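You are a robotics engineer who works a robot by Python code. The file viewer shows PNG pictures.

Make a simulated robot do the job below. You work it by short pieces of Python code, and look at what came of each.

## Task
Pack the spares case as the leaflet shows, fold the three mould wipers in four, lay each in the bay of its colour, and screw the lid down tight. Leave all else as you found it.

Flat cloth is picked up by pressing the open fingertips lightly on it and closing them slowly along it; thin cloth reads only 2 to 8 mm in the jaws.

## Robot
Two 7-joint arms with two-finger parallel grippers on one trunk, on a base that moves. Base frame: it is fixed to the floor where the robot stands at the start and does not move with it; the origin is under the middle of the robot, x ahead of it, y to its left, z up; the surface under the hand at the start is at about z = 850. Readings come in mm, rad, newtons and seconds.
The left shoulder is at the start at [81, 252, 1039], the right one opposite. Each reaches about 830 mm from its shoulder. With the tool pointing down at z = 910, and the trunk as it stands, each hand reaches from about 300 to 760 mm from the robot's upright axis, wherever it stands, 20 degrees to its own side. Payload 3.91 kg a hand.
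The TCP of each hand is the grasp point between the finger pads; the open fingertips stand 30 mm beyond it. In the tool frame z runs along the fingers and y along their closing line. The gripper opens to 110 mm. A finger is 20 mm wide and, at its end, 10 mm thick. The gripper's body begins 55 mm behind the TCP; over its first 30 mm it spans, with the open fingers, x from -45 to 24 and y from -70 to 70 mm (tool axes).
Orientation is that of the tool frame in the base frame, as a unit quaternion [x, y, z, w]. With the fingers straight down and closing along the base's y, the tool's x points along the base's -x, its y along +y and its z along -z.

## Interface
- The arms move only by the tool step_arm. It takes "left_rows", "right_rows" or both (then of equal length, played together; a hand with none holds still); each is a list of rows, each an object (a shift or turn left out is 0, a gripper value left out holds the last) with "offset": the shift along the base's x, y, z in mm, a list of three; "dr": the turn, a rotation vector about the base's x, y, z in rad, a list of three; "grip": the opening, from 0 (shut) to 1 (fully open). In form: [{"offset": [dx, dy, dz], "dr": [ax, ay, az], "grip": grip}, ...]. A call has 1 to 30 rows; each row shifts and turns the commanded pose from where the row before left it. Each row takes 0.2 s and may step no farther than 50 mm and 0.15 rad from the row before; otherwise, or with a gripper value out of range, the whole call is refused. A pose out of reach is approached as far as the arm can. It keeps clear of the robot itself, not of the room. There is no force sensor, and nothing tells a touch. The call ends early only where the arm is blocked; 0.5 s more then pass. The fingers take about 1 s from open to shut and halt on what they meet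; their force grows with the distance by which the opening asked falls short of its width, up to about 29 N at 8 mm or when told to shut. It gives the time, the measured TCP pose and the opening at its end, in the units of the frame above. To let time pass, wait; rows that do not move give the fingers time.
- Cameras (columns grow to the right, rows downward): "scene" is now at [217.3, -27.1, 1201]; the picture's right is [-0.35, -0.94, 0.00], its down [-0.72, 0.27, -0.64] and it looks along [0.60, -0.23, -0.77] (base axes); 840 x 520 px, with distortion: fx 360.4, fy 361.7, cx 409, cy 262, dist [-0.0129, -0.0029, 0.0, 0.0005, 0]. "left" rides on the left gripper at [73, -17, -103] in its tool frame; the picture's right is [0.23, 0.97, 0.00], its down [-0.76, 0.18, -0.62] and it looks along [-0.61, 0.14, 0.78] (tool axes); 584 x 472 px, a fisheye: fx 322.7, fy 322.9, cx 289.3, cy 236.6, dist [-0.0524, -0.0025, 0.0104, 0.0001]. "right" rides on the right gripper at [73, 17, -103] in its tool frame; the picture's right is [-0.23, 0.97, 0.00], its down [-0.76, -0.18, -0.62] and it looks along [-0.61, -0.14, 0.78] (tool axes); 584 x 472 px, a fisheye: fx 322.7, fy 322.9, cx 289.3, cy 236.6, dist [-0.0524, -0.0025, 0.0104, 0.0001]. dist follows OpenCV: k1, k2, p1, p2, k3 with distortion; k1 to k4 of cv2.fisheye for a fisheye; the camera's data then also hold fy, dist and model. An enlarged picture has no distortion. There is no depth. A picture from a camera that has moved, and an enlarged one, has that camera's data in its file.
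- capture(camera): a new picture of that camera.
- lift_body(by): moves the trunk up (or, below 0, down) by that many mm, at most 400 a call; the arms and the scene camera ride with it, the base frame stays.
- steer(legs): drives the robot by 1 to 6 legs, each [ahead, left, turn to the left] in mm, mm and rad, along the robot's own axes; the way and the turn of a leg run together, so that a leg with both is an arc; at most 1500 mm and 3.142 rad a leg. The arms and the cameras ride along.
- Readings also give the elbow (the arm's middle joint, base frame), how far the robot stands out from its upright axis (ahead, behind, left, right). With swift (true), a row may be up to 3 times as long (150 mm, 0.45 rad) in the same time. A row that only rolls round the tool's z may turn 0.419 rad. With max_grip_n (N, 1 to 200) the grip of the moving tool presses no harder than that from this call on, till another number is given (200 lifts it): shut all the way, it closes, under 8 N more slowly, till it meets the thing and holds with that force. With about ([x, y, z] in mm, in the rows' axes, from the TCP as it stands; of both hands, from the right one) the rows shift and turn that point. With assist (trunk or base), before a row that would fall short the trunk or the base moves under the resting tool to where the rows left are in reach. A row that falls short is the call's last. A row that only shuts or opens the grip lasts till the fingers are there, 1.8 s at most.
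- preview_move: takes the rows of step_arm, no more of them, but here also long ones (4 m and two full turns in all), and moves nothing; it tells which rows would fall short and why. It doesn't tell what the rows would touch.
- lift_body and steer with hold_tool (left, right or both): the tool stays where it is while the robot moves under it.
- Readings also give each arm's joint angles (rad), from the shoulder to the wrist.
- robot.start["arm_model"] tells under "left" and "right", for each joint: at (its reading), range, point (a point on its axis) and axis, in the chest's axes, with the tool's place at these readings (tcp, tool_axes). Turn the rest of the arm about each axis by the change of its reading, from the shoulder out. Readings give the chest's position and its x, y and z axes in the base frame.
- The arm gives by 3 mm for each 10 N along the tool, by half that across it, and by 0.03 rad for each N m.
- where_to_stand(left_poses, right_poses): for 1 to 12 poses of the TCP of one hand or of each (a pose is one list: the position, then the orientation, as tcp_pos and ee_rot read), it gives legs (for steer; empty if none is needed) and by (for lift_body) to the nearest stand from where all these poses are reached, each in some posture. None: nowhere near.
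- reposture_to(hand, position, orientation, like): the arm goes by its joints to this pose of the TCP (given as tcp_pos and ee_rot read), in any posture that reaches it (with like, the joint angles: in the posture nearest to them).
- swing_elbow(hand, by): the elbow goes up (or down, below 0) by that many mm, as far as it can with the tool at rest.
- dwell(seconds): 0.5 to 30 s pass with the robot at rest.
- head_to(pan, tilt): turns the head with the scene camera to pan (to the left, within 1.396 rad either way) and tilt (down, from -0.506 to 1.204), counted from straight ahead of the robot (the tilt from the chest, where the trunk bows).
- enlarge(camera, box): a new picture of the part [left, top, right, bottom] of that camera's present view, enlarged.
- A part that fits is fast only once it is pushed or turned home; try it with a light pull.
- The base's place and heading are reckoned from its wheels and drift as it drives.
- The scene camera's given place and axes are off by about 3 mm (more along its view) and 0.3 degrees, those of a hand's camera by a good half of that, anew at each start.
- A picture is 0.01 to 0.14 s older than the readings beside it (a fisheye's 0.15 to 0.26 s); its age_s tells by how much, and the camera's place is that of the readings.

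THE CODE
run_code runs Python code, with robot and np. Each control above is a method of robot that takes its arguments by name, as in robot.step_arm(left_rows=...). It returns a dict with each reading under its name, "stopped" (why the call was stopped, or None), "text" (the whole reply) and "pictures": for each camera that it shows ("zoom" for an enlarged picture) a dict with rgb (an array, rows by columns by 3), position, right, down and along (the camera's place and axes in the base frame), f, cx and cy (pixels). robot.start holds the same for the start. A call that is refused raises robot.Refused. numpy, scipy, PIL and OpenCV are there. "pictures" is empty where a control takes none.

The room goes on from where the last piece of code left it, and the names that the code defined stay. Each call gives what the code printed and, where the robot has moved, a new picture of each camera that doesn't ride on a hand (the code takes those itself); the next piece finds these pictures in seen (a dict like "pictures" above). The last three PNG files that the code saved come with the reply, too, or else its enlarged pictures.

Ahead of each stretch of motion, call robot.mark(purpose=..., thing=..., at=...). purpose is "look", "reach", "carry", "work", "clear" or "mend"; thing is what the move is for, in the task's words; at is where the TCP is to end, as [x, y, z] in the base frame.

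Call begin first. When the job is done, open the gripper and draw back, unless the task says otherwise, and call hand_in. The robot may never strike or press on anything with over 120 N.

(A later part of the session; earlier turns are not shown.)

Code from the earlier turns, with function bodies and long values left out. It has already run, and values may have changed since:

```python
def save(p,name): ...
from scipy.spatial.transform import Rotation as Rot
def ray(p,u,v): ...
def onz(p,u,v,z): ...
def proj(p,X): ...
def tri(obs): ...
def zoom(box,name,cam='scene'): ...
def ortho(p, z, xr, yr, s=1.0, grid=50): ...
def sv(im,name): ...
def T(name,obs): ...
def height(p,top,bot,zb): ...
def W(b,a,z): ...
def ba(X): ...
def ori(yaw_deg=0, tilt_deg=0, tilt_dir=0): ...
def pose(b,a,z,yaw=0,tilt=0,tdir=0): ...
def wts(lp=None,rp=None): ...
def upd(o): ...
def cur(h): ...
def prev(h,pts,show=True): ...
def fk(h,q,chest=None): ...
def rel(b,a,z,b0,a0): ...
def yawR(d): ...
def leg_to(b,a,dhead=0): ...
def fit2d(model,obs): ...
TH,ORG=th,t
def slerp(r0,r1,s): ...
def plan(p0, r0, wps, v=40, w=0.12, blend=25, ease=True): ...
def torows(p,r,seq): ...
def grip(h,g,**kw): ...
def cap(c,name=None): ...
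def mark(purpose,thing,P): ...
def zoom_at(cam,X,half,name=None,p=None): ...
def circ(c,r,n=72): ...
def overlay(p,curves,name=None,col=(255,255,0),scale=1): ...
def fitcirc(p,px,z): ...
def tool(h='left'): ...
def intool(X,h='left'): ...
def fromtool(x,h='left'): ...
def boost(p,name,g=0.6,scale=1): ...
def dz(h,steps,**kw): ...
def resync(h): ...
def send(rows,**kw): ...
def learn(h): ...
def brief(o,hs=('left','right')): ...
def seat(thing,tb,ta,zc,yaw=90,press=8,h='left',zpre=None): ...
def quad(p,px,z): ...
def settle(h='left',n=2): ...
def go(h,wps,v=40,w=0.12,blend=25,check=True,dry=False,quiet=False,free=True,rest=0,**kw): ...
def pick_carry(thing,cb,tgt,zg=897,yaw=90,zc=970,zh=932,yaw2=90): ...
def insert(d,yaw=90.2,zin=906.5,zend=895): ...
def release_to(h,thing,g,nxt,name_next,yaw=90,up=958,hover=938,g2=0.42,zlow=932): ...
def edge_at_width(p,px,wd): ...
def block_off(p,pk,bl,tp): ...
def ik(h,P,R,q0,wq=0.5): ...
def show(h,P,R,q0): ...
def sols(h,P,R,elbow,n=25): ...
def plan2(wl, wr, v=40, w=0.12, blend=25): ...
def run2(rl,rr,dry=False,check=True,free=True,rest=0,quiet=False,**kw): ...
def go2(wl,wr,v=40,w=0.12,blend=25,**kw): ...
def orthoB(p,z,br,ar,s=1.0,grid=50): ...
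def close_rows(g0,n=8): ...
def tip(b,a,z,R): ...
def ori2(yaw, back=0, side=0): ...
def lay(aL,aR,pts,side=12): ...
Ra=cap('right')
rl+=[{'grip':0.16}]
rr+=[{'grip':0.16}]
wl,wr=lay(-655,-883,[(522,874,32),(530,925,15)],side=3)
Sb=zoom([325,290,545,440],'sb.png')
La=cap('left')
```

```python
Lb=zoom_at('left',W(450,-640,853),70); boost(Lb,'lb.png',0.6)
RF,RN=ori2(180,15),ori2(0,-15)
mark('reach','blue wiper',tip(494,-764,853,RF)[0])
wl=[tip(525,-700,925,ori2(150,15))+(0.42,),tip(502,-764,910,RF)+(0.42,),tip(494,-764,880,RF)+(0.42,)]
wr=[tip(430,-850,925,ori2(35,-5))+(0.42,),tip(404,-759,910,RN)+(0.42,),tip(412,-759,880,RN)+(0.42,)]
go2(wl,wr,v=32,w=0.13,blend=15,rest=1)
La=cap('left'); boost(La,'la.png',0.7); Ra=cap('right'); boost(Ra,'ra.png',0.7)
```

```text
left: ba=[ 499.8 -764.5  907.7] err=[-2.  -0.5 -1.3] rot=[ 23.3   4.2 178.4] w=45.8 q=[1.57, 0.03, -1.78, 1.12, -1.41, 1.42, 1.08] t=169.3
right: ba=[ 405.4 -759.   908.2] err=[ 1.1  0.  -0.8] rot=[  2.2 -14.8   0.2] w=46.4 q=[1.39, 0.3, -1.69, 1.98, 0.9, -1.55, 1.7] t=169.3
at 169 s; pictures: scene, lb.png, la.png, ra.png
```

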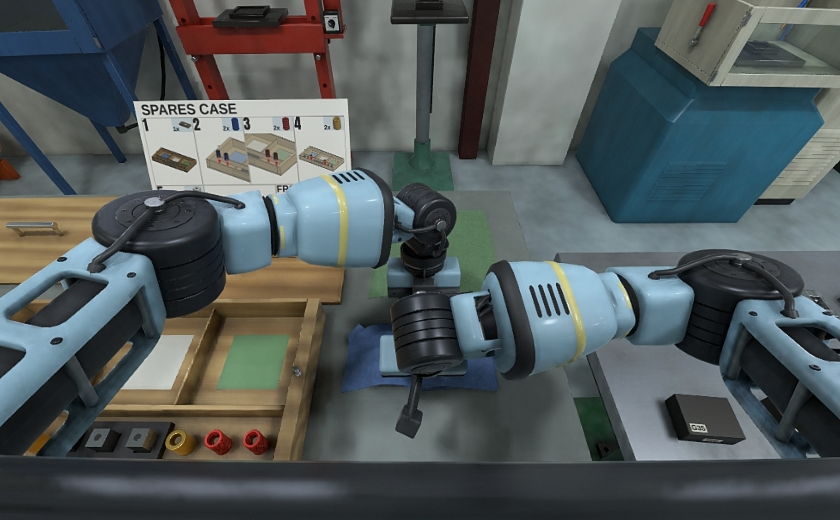

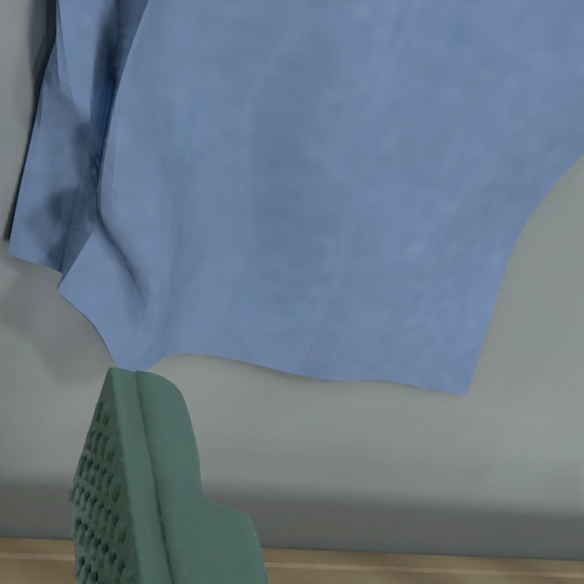

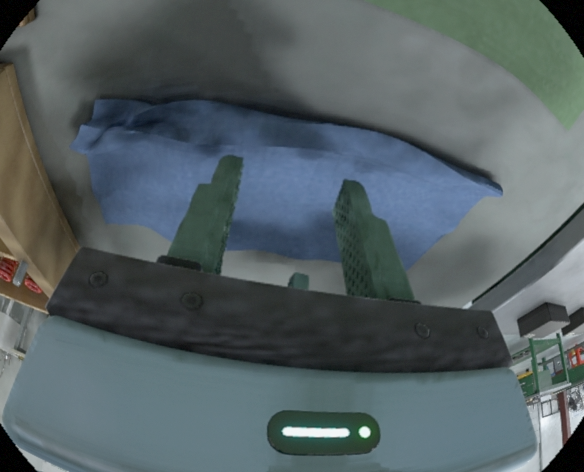

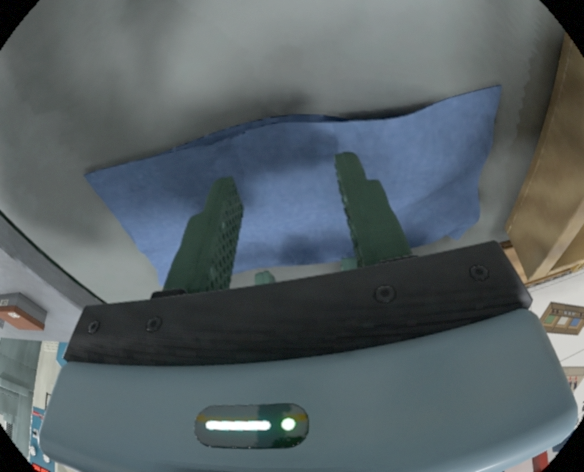

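```python
sv(np.vstack([orthoB(La,853,(350,560),(-920,-610),2.6,20),orthoB(Ra,853,(350,560),(-920,-610),2.6,20)]),'o1.png')
Lb=zoom([60,70,330,200],None or 'lb.png','left'); boost(Lb,'lb.png',0.6)
Rb=zoom([200,80,420,180],'rb.png','right'); boost(Rb,'rb.png',0.6)
```

```text
at 169 s; pictures: o1.png, lb.png, rb.png
```

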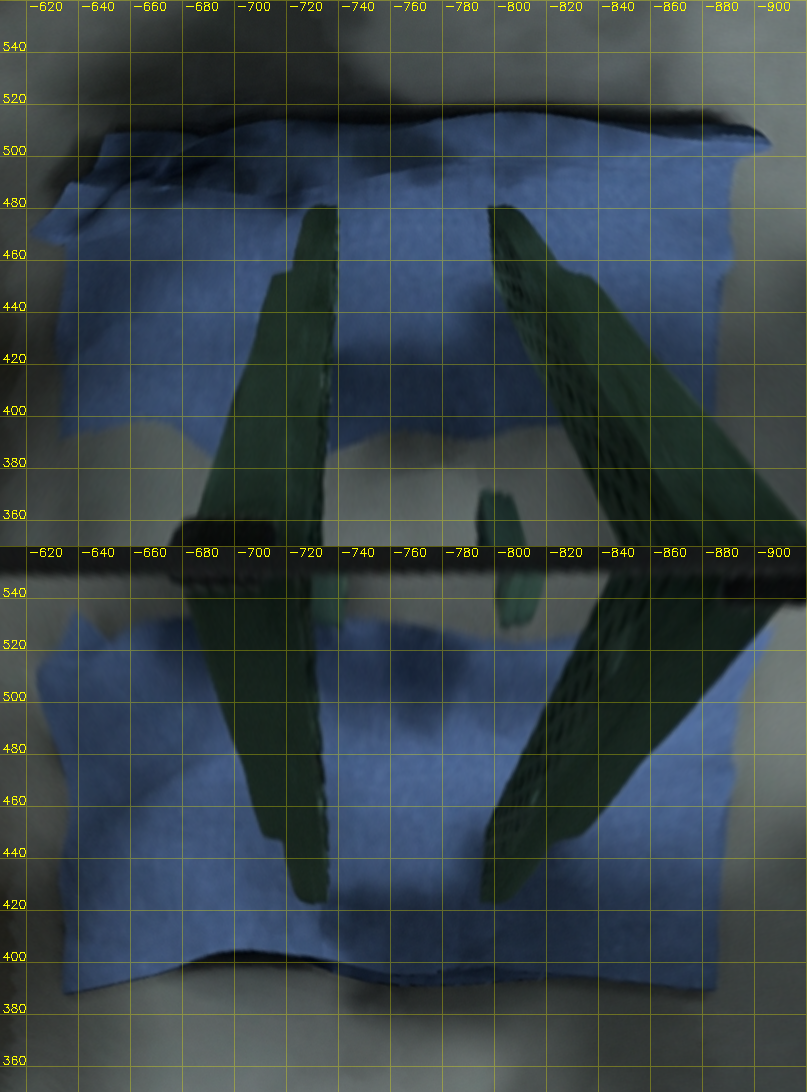

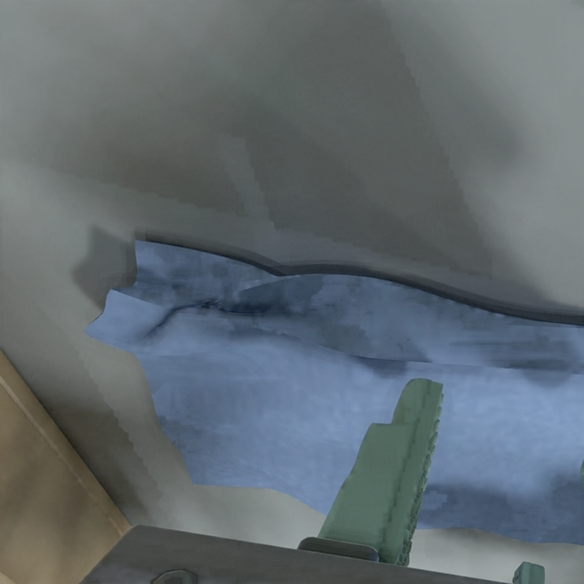

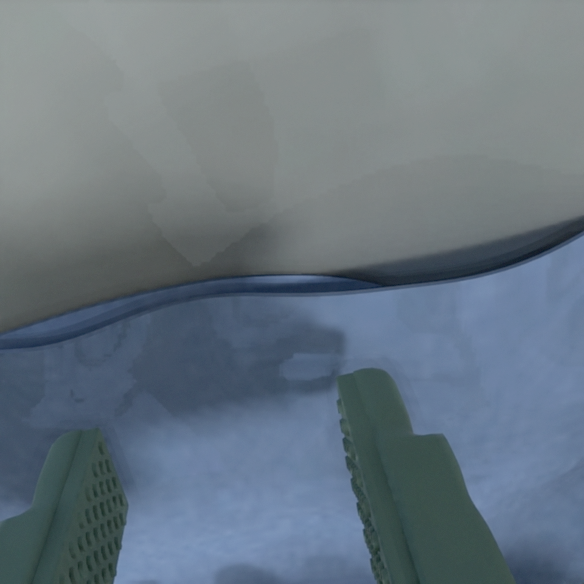

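```python
Rc=zoom([320,70,510,160],'rc.png','right'); boost(Rc,'rc.png',0.5)
Rd=zoom([340,85,440,140],'rd.png','right'); boost(Rd,'rd.png',0.4)
Lc=zoom([60,90,160,240],'lc.png','left'); boost(Lc,'lc.png',0.5)
```

```text
at 169 s; pictures: rc.png, rd.png, lc.png
```

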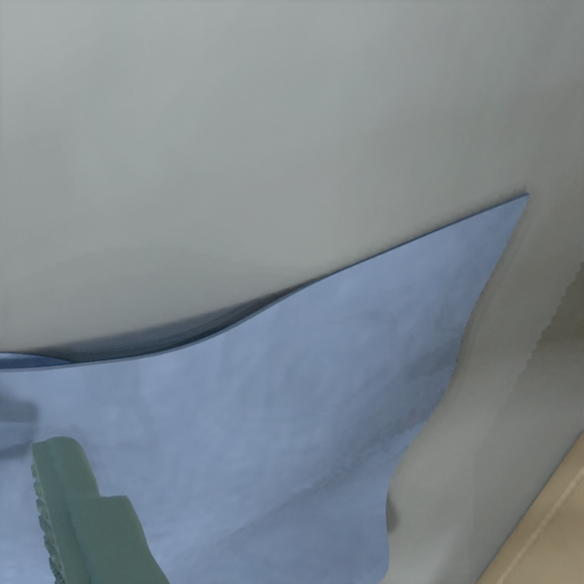

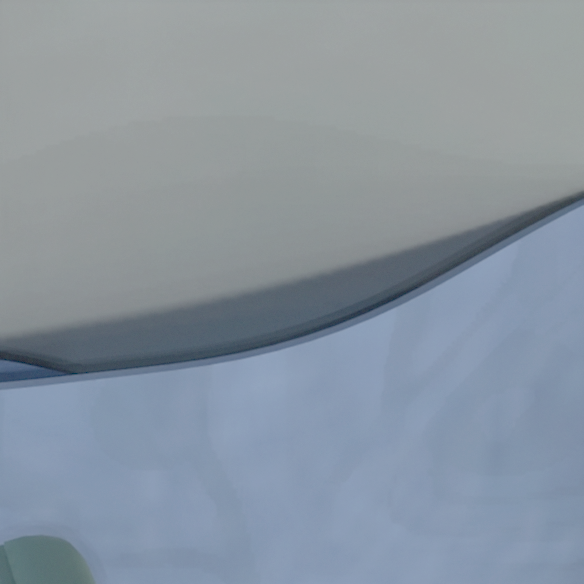

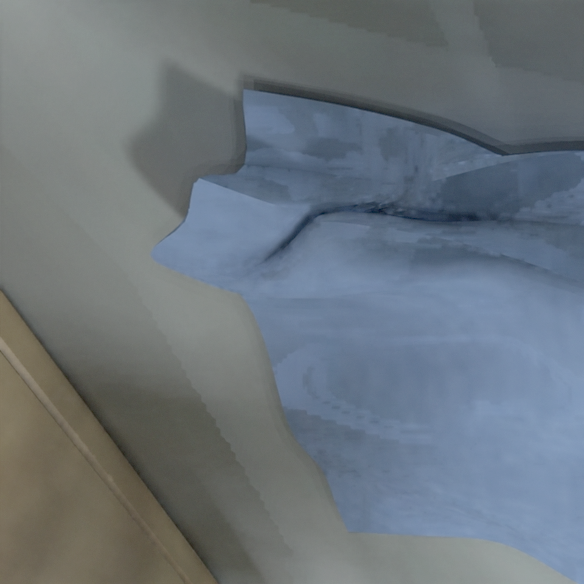

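```python
mark('work','blue wiper',tip(496,-763,852,RF)[0])
go2([tip(496,-763,862,RF),tip(496,-763,851.5,RF)],[tip(410,-760,862,RN),tip(410,-760,851.5,RN)],v=[12,4],blend=0,free=False,rest=1)
run2(close_rows(0.42,7),close_rows(0.42,7),check=False,free=False,rest=1)
La=cap('left'); boost(La,'la.png',0.7); Ra=cap('right'); boost(Ra,'ra.png',0.7)
Rb=zoom_at('right',W(400,-760,858),60,None,Ra); boost(Rb,'rb.png',0.6)
```

```text
left: ba=[ 503.6 -762.4  883.4] err=[-0.2  0.6  2.9] rot=[ 23.3   4.2 178.3] w=45.8 q=[1.53, 0.01, -1.79, 1.05, -1.43, 1.39, 1.03] t=170.9
right: ba=[ 404.3 -760.7  884.3] err=[ 2.  -0.7  3.8] rot=[  2.5 -14.8   0.2] w=46.4 q=[1.36, 0.3, -1.73, 1.94, 0.85, -1.5, 1.71] t=170.9
left: ba=[ 503.  -762.7  883.6] err=[-0.7  0.3  3.1] rot=[ 22.6   4.  178.2] w=6.8 q=[1.53, 0.01, -1.79, 1.06, -1.43, 1.38, 1.03] t=178.7
right: ba=[ 404.5 -761.   884.3] err=[ 2.3 -1.   3.8] rot=[  2.7 -14.9  -0.1] w=8.5 q=[1.36, 0.3, -1.73, 1.94, 0.84, -1.5, 1.71] t=178.7
at 179 s; pictures: scene, la.png, ra.png, rb.png
```

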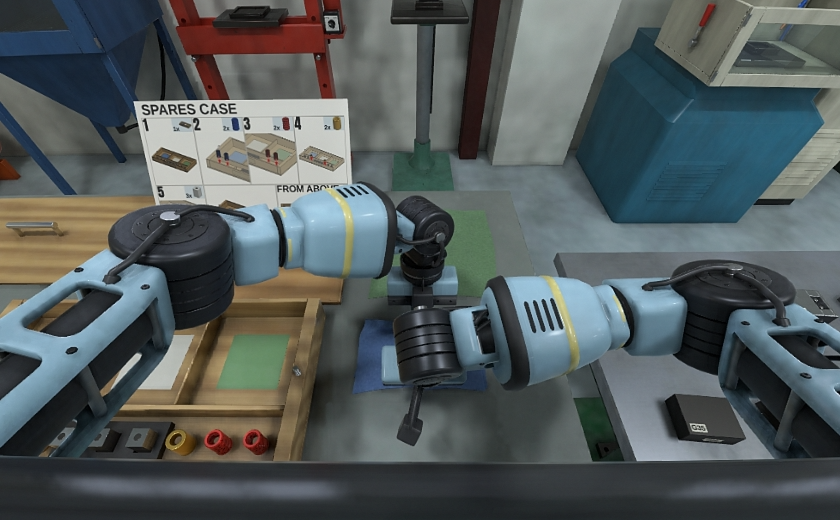

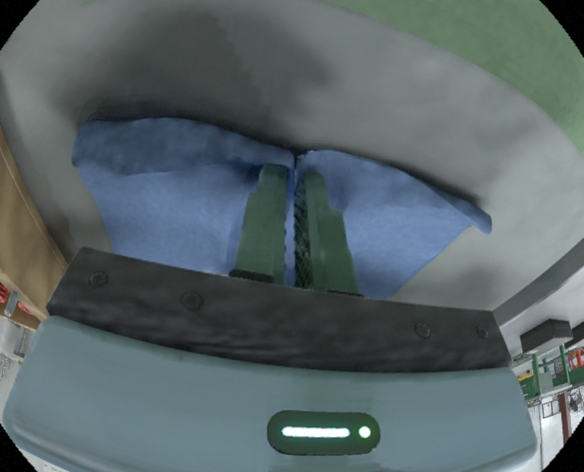

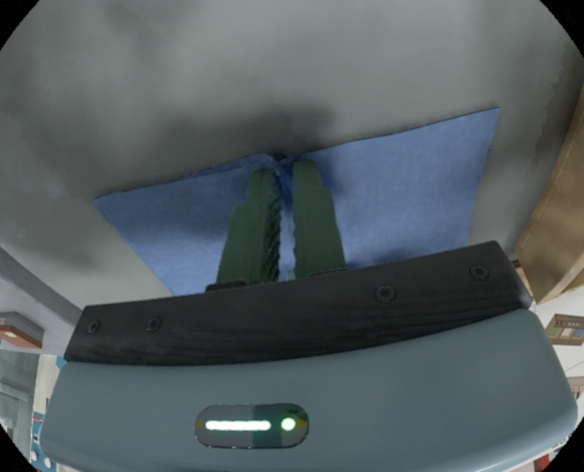

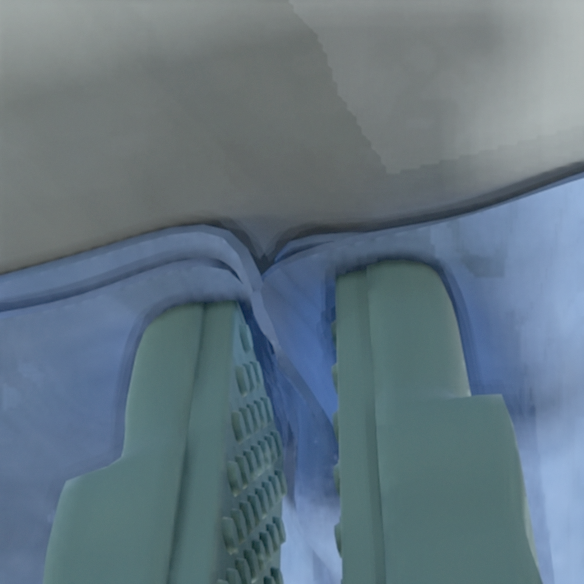

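```python
mark('work','blue wiper',tip(490,-761,1030,RF)[0])
go2([tip(496,-762,900,RF),tip(490,-761,1035,RF)],[tip(409,-760,900,RN),tip(402,-761,1035,RN)],v=[16,26],rest=2)
La=cap('left'); boost(La,'la.png',0.7); Ra=cap('right'); boost(Ra,'ra.png',0.7)
Sb=zoom([325,290,545,440],'sb.png'); boost(Sb,'sb.png',0.6)
```

```text
left: ba=[ 497.5 -761.9 1065.5] err=[-0.3 -0.9  1.5] rot=[ 22.7   4.  178.2] w=3.0 q=[1.83, 0.1, -1.66, 1.28, -1.24, 1.61, 1.18] t=181.6
right: ba=[ 395.3 -761.4 1064. ] err=[ 1.1 -0.4  0. ] rot=[  2.3 -15.    0.1] w=3.7 q=[1.69, 0.3, -1.49, 2.13, 1.28, -1.72, 1.78] t=181.6
at 183 s; pictures: scene, la.png, ra.png, sb.png
```

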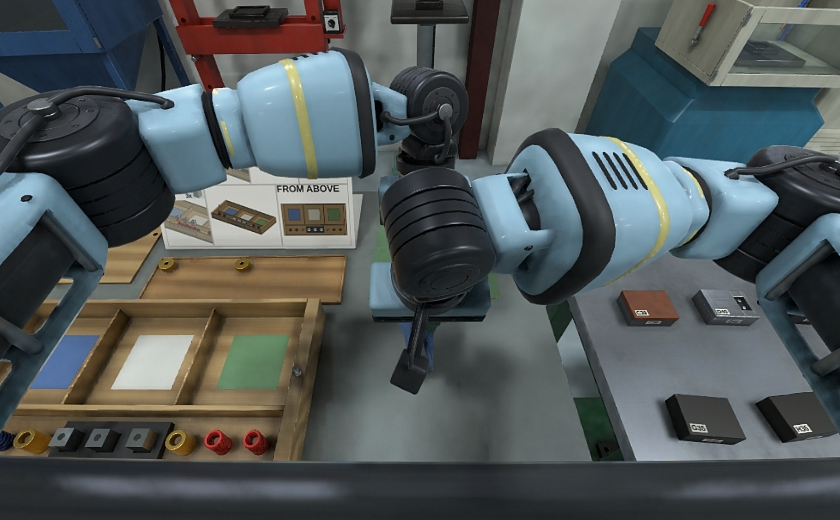

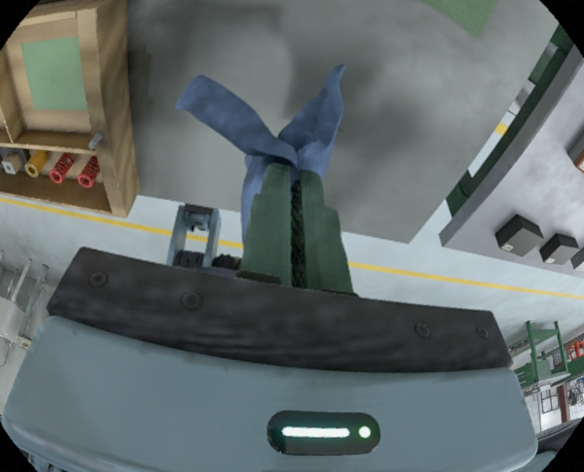

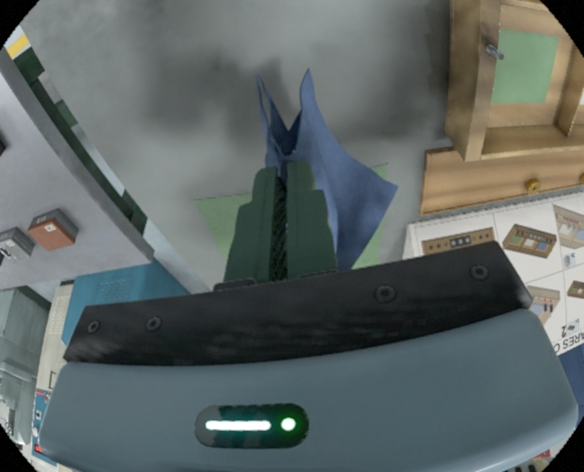

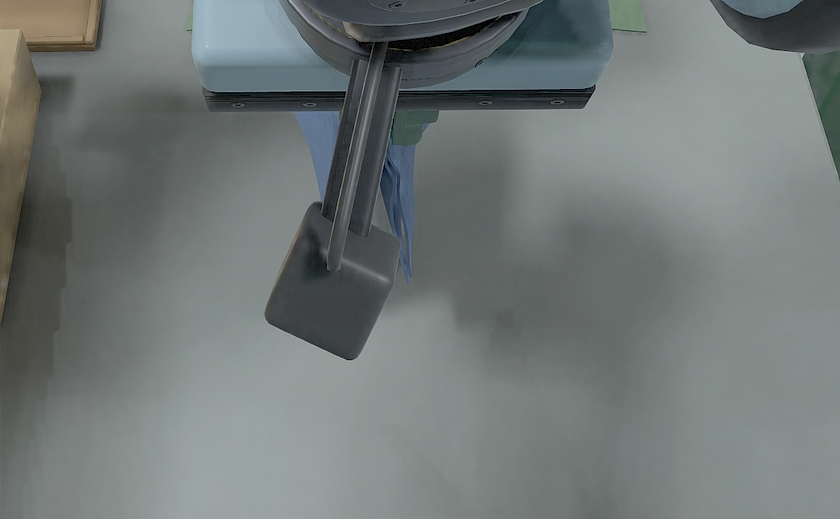

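```python
Rb=zoom([220,55,360,195],'rb.png','right'); boost(Rb,'rb.png',0.55)
Lb=zoom([165,40,365,240],'lb.png','left'); boost(Lb,'lb.png',0.55)
T('left flap far corner',[(La,190,90),(Ra,398,187)])
```

```text
left flap far corner [ 601.1 -614.9  966.3] ba [ 491.6 -689.4  966.3] [3.7, 3.7]
at 183 s; pictures: rb.png, lb.png
```

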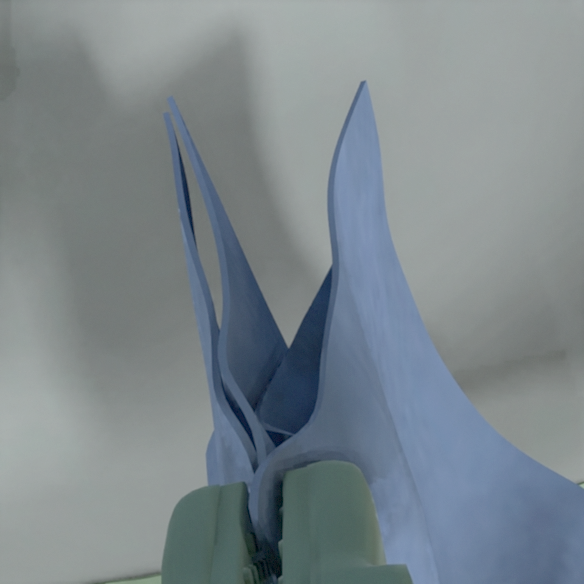

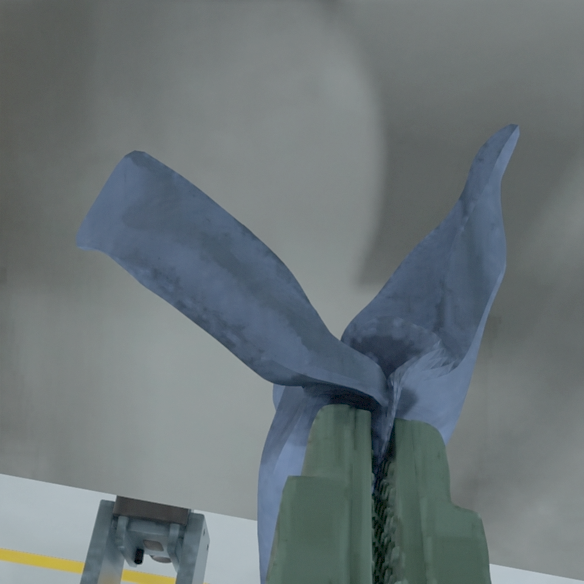

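```python
Rb=zoom([255,100,335,180],'rb.png','right'); boost(Rb,'rb.png',0.35)
Rc=zoom([290,120,420,280],'rc.png','right'); boost(Rc,'rc.png',0.55)
Lb=zoom([215,110,335,260],'lb.png','left'); boost(Lb,'lb.png',0.5)
```

```text
at 183 s; pictures: rb.png, rc.png, lb.png
```

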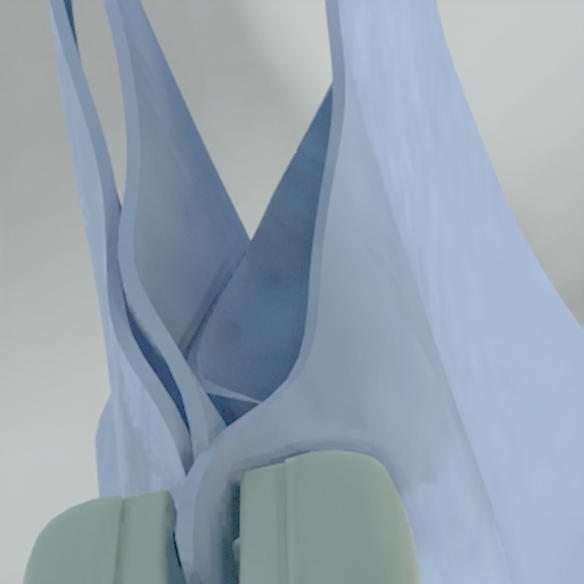

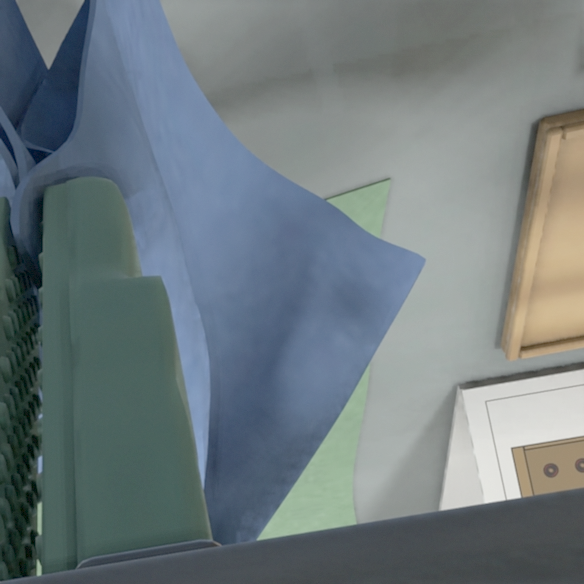

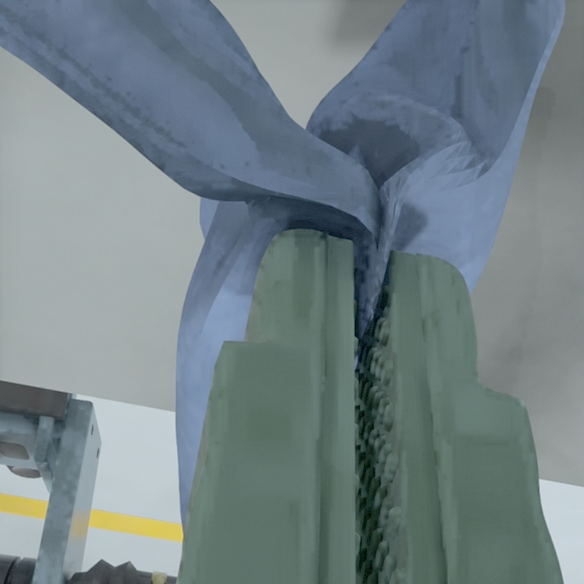

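```python
Ra0=Ra
def ori3(yaw,back,side):
    eb=np.array([np.cos(TH),np.sin(TH),0]); return Rot.from_rotvec(eb*np.radians(side))*ori2(yaw,back)
mark('look','blue wiper',tip(490,-761,1035,RF)[0])
go2([tip(490,-761,1035,ori3(180,15,18))],[tip(402,-761,1035,ori3(0,-15,18))],w=0.08,rest=2)
Ra=cap('right'); boost(Ra,'ra.png',0.7); La=cap('left'); boost(La,'la.png',0.7)
Rb=zoom_at('right',W(410,-755,970),75,None,Ra); boost(Rb,'rb.png',0.45)
```

```text
left: ba=[ 498.  -769.8 1063. ] err=[0.3 0.2 0.4] rot=[ -26.8   23.5 -174. ] w=3.0 q=[1.87, -0.12, -1.77, 1.05, -1.26, 1.82, 1.2] t=184.9
right: ba=[ 394.4 -769.4 1061.4] err=[ 0.2  0.5 -1.2] rot=[ 20.  -11.9  -2.5] w=3.7 q=[1.56, 0.5, -1.4, 2.27, 1.16, -1.48, 1.76] t=184.9
at 185 s; pictures: scene, ra.png, la.png, rb.png
```

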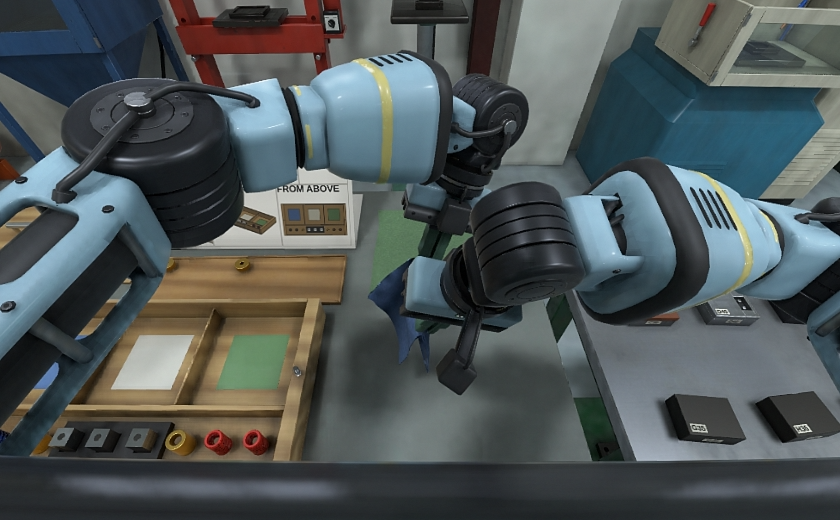

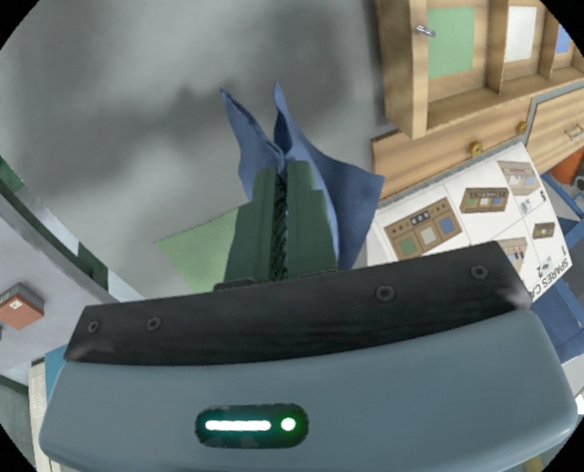

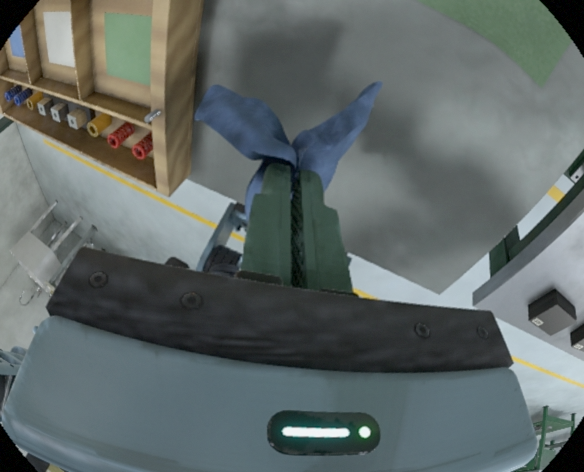

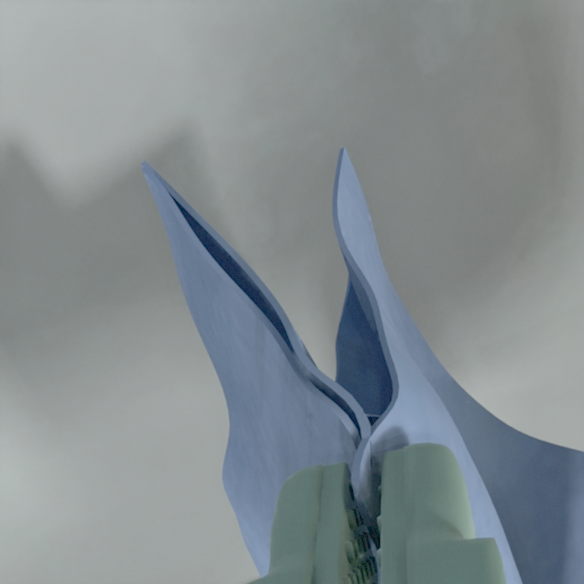

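```python
Rc=zoom([250,100,320,170],'rc.png','right'); boost(Rc,'rc.png',0.3)
Lc=zoom([185,70,305,190],'lc.png','left'); boost(Lc,'lc.png',0.4)
Sb=zoom([350,250,480,385],'sb.png'); boost(Sb,'sb.png',0.45)
T('outer-left corner',[(Ra0,308,68),(Ra,277,81)]); T('right corners',[(Ra0,259,75),(Ra,220,87)])
```

```text
outer-left corner [ 493.1 -684.4  977.6] ba [ 373.8 -740.6  977.6] [2.4, 2.4]
right corners [ 502.  -713.5  953. ] ba [ 378.  -770.7  953. ] [1.3, 1.3]
at 185 s; pictures: rc.png, lc.png, sb.png
```

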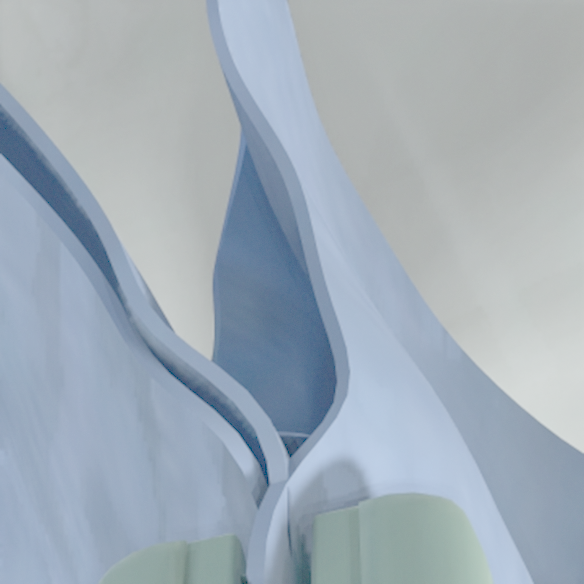

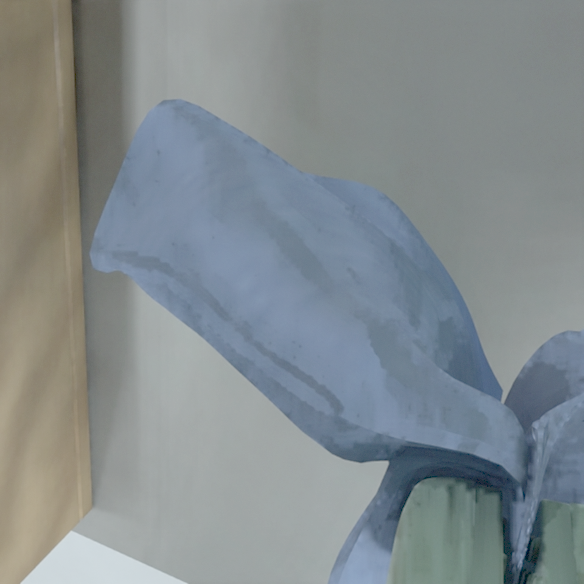

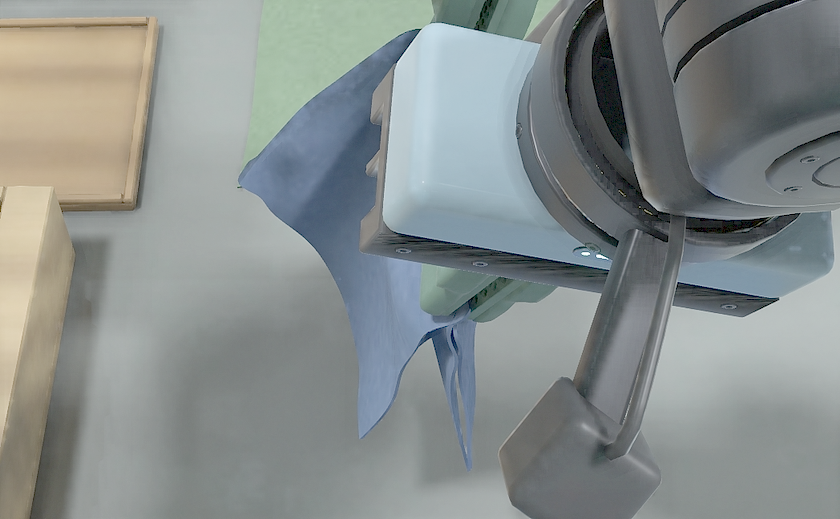

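```python
mark('mend','blue wiper',tip(490,-761,1035,RF)[0])
go2([tip(490,-775,1040,RF)],[tip(402,-775,1040,RN)],w=0.11,quiet=True)
def vec(db,da,dz_): return [float(v) for v in W(db,da,dz_)-W(0,0,0)]
seq=[(0,-35,0),(0,70,0),(0,-70,0),(0,70,0),(0,-70,0),(0,35,0),(0,0,0),(0,0,0),(0,0,0)]
rows=[{'offset':vec(*s)} for s in seq]
run2(list(rows),list(rows),swift=True,free=False)
upd(robot.dwell(seconds=0.6))
Ra=cap('right'); La=cap('left'); boost(La,'la.png',0.7); boost(Ra,'ra.png',0.7)
Rb=zoom([220,55,360,195],'rb.png','right'); boost(Rb,'rb.png',0.45)
```

```text
left: ba=[ 498.2 -776.1 1070.6] err=[ 0.4 -1.   1.6] rot=[ -22.8   -3.8 -178.4] w=3.0 q=[1.83, 0.06, -1.65, 1.24, -1.24, 1.62, 1.18] t=189.1
right: ba=[ 395.9 -775.8 1065.9] err=[ 1.6 -0.6 -3.2] rot=[  2.6 -14.4   0.1] w=3.7 q=[1.68, 0.35, -1.48, 2.17, 1.29, -1.72, 1.77] t=189.1
at 192 s; pictures: scene, la.png, ra.png, rb.png
```

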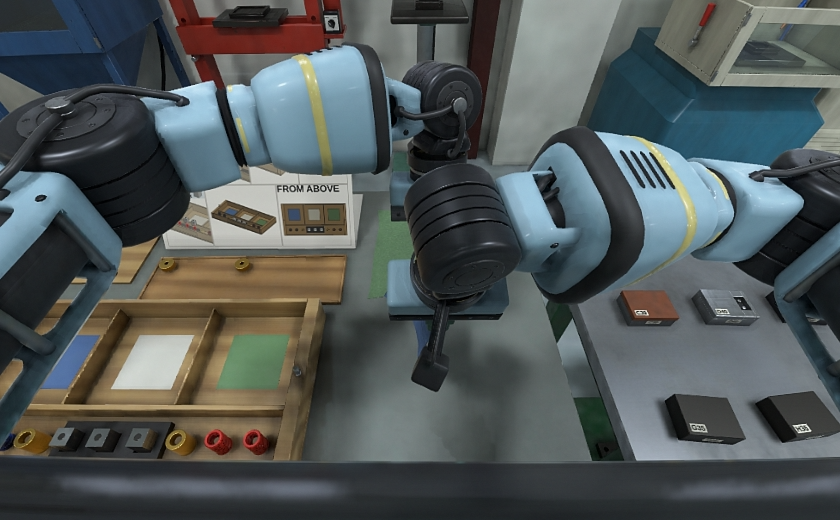

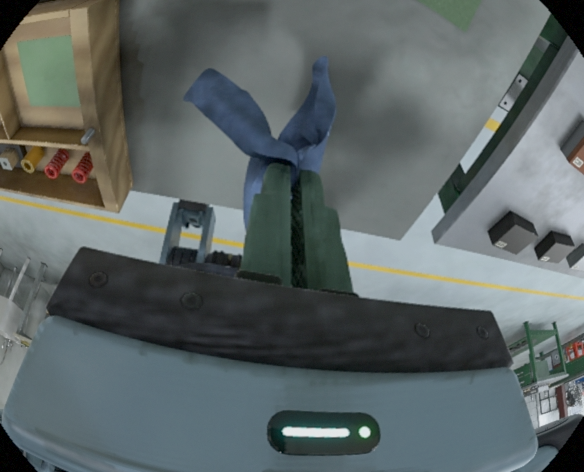

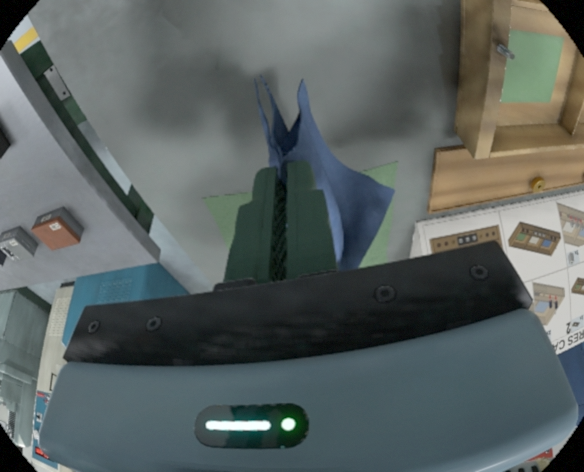

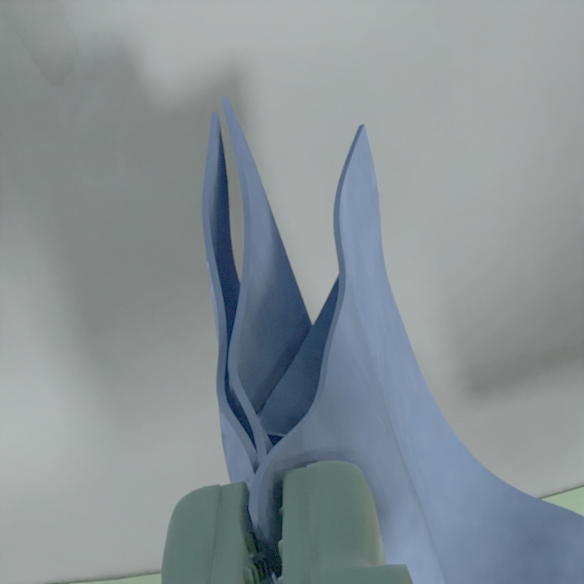

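```python
RN2=ori2(0,-4); RF2=ori2(180,19)
go2([tip(494,-775,1040,RF2)],[tip(398,-775,1040,RN2)],v=6,w=0.06,rest=3,free=False)
Ra=cap('right'); La=cap('left'); boost(La,'la.png',0.7); boost(Ra,'ra.png',0.7)
Rb=zoom([220,55,360,195],'rb.png','right'); boost(Rb,'rb.png',0.45)
```

```text
left: ba=[ 501.8 -775.8 1066.8] err=[-1.9 -0.8 -1.6] rot=[ 29.7   4.8 177.3] w=3.0 q=[1.81, 0.02, -1.64, 1.13, -1.2, 1.68, 1.12] t=194.3
right: ba=[ 398.4 -776.1 1069.2] err=[ 2.5 -1.1 -0.7] rot=[ 0.8 -4.4 -0.2] w=3.7 q=[1.66, 0.35, -1.42, 2.05, 1.46, -1.72, 1.67] t=194.3
at 195 s; pictures: scene, la.png, ra.png, rb.png
```

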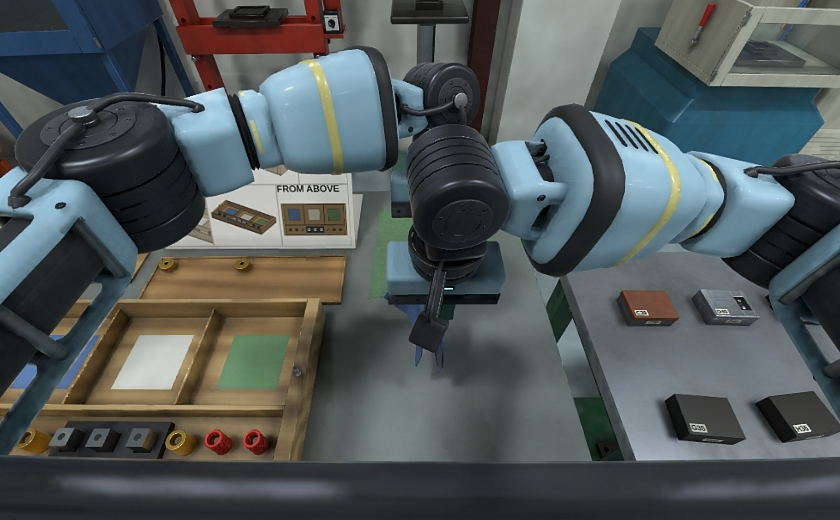

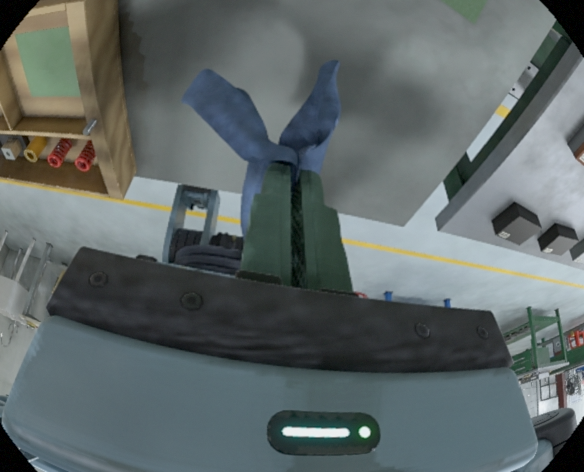

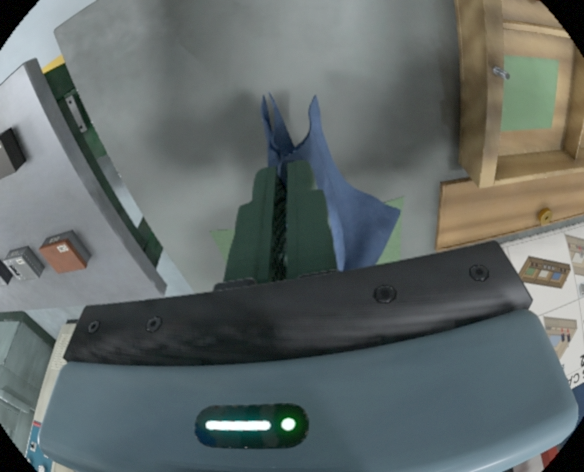

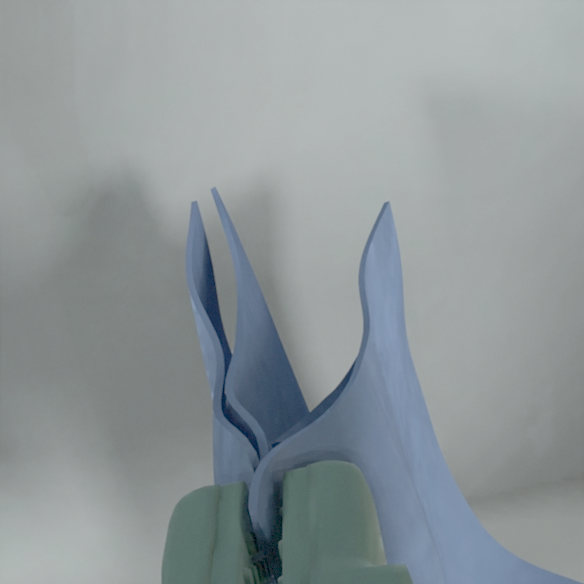

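```python
def pair(phi,nb=470,nz=1050,a=-775,d=92,tf=19,tn=-6):
    f=np.radians(phi)
    return tip(nb+d*np.cos(f),a,nz+d*np.sin(f),ori2(180,tf-phi)),tip(nb,a,nz,ori2(0,tn-phi))
ws=[pair(phi,398+72*phi/60,1040+10*phi/60) for phi in (15,30,45,60)]
go2([w[0] for w in ws],[w[1] for w in ws],v=25,w=0.12,dry=True)
mark('mend','blue wiper',ws[-1][1][0])
go2([w[0] for w in ws],[w[1] for w in ws],v=25,w=0.12,rest=3,free=False)
Ra=cap('right'); La=cap('left'); boost(La,'la.png',0.7); boost(Ra,'ra.png',0.7)
Rb=zoom([190,10,390,200],'rb.png','right'); boost(Rb,'rb.png',0.45)
```

```text
11 rows; PREVIEW: every row is in reach
left: ba=[ 496.4 -774.4 1152.2] err=[ 0.1  0.6 -0.1] rot=[-62.1 -10.3 168.4] w=2.8 q=[2.17, 0.13, -1.8, 1.92, -1.95, 1.44, 1.85] t=197.4
right: ba=[ 443.9 -775.3 1061.8] err=[ 1.3 -0.3 -0.4] rot=[ 10.8 -65.4  -0.1] w=3.3 q=[1.76, 0.22, -1.96, 2.3, 0.31, -1.92, 2.07] t=197.4
at 198 s; pictures: scene, la.png, ra.png, rb.png
```

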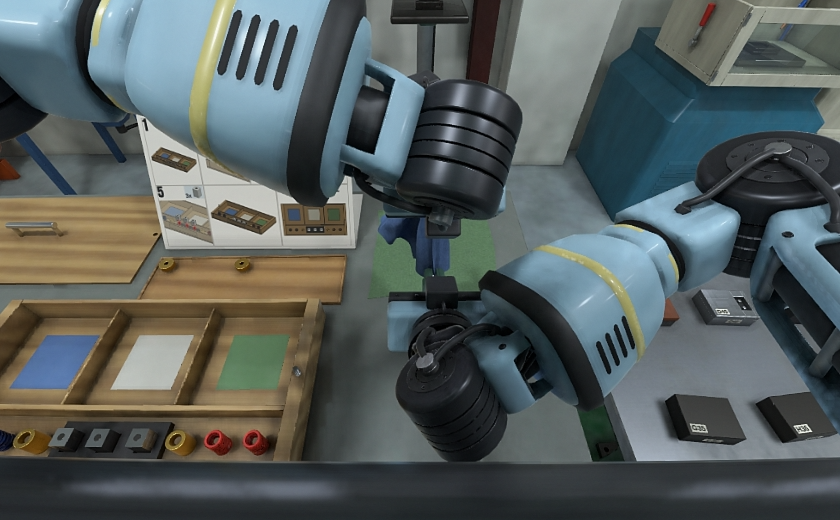

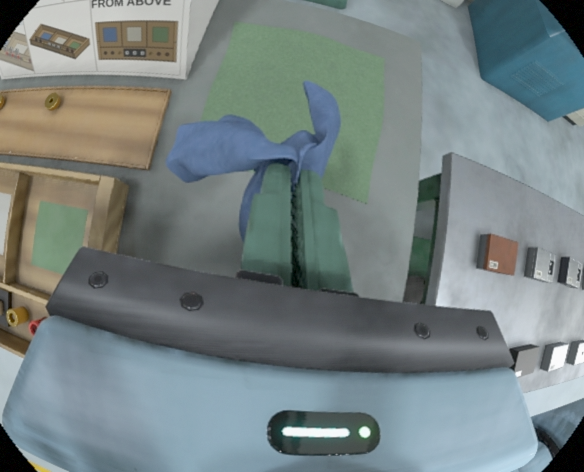

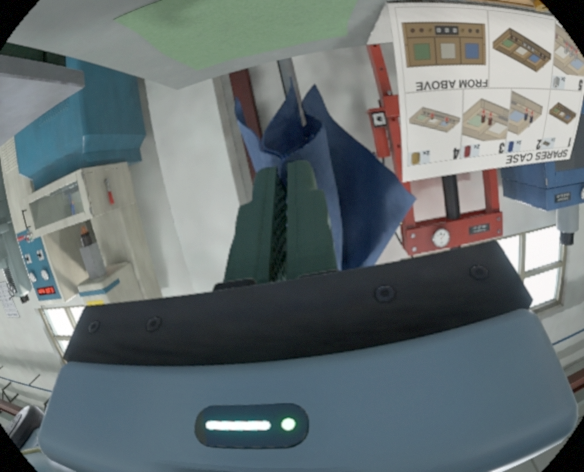

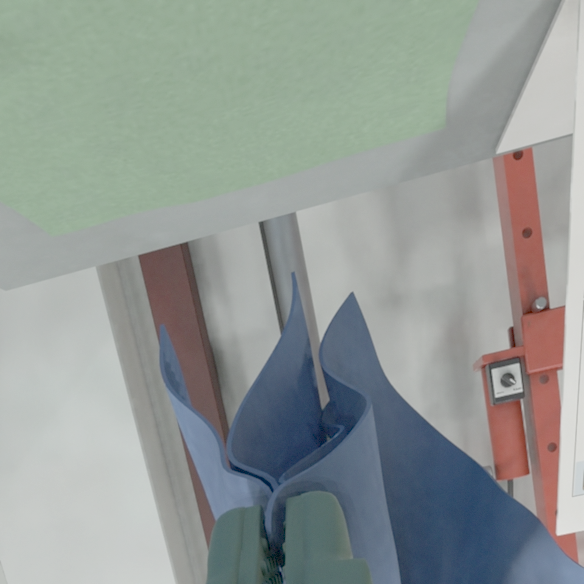

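```python
Rc=zoom([265,95,335,165],'rc.png','right'); boost(Rc,'rc.png',0.35)
Lc=zoom([160,70,350,220],'lc.png','left'); boost(Lc,'lc.png',0.5)
Sb=zoom([350,200,500,300],'sb.png'); boost(Sb,'sb.png',0.45)
```

```text
at 198 s; pictures: rc.png, lc.png, sb.png
```

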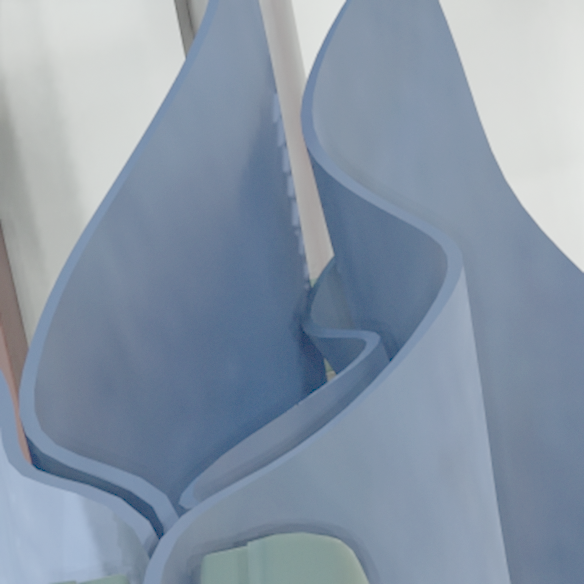

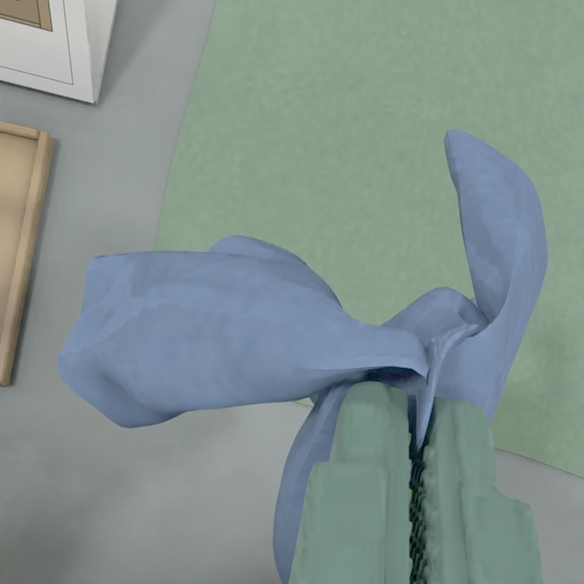

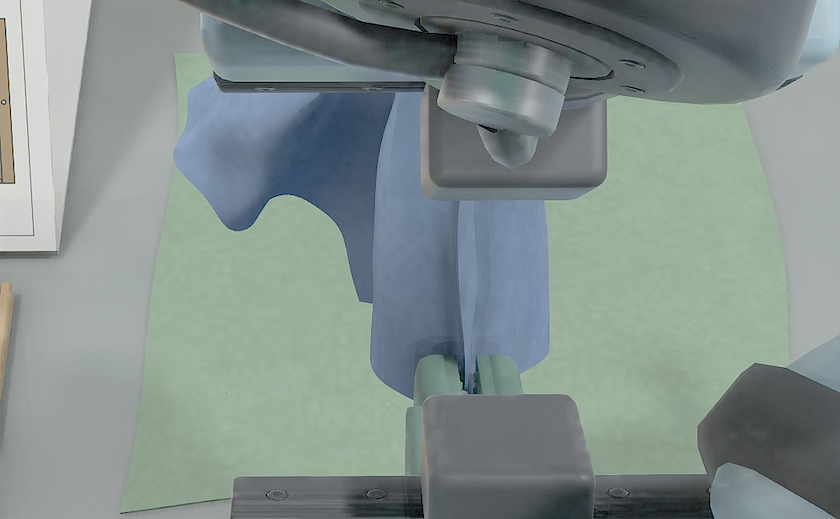

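```python
send({'right':[{'grip':0.35}]})
go2([tip(520,-775,1125,ori2(180,-25)),tip(520,-775,1120,ori2(180,-10))],[tip(435,-775,1030,ori2(0,-66))+(0.35,),tip(430,-775,985,ori2(0,-62))+(0.35,)],v=20,w=0.1,rest=3)
Ra=cap('right'); La=cap('left'); boost(La,'la.png',0.7); boost(Ra,'ra.png',0.7)
Rb=zoom_at('right',W(520,-775,1020),130,None,Ra); boost(Rb,'rb.png',0.45)
```

```text
left: ba=[ 514.5 -775.1 1149.3] err=[-0.3 -0.1 -0.2] rot=[-15.6  -2.9 179.1] w=2.8 q=[2.05, 0.12, -1.66, 1.5, -1.46, 1.51, 1.37] t=201.1
right: ba=[ 404.3 -775.2  998.3] err=[ 0.8 -0.2 -0.8] rot=[ 10.  -61.3  -0. ] w=38.7 q=[1.64, 0.15, -2.08, 2.3, 0.26, -1.97, 2.19] t=201.1
at 202 s; pictures: scene, la.png, ra.png, rb.png
```

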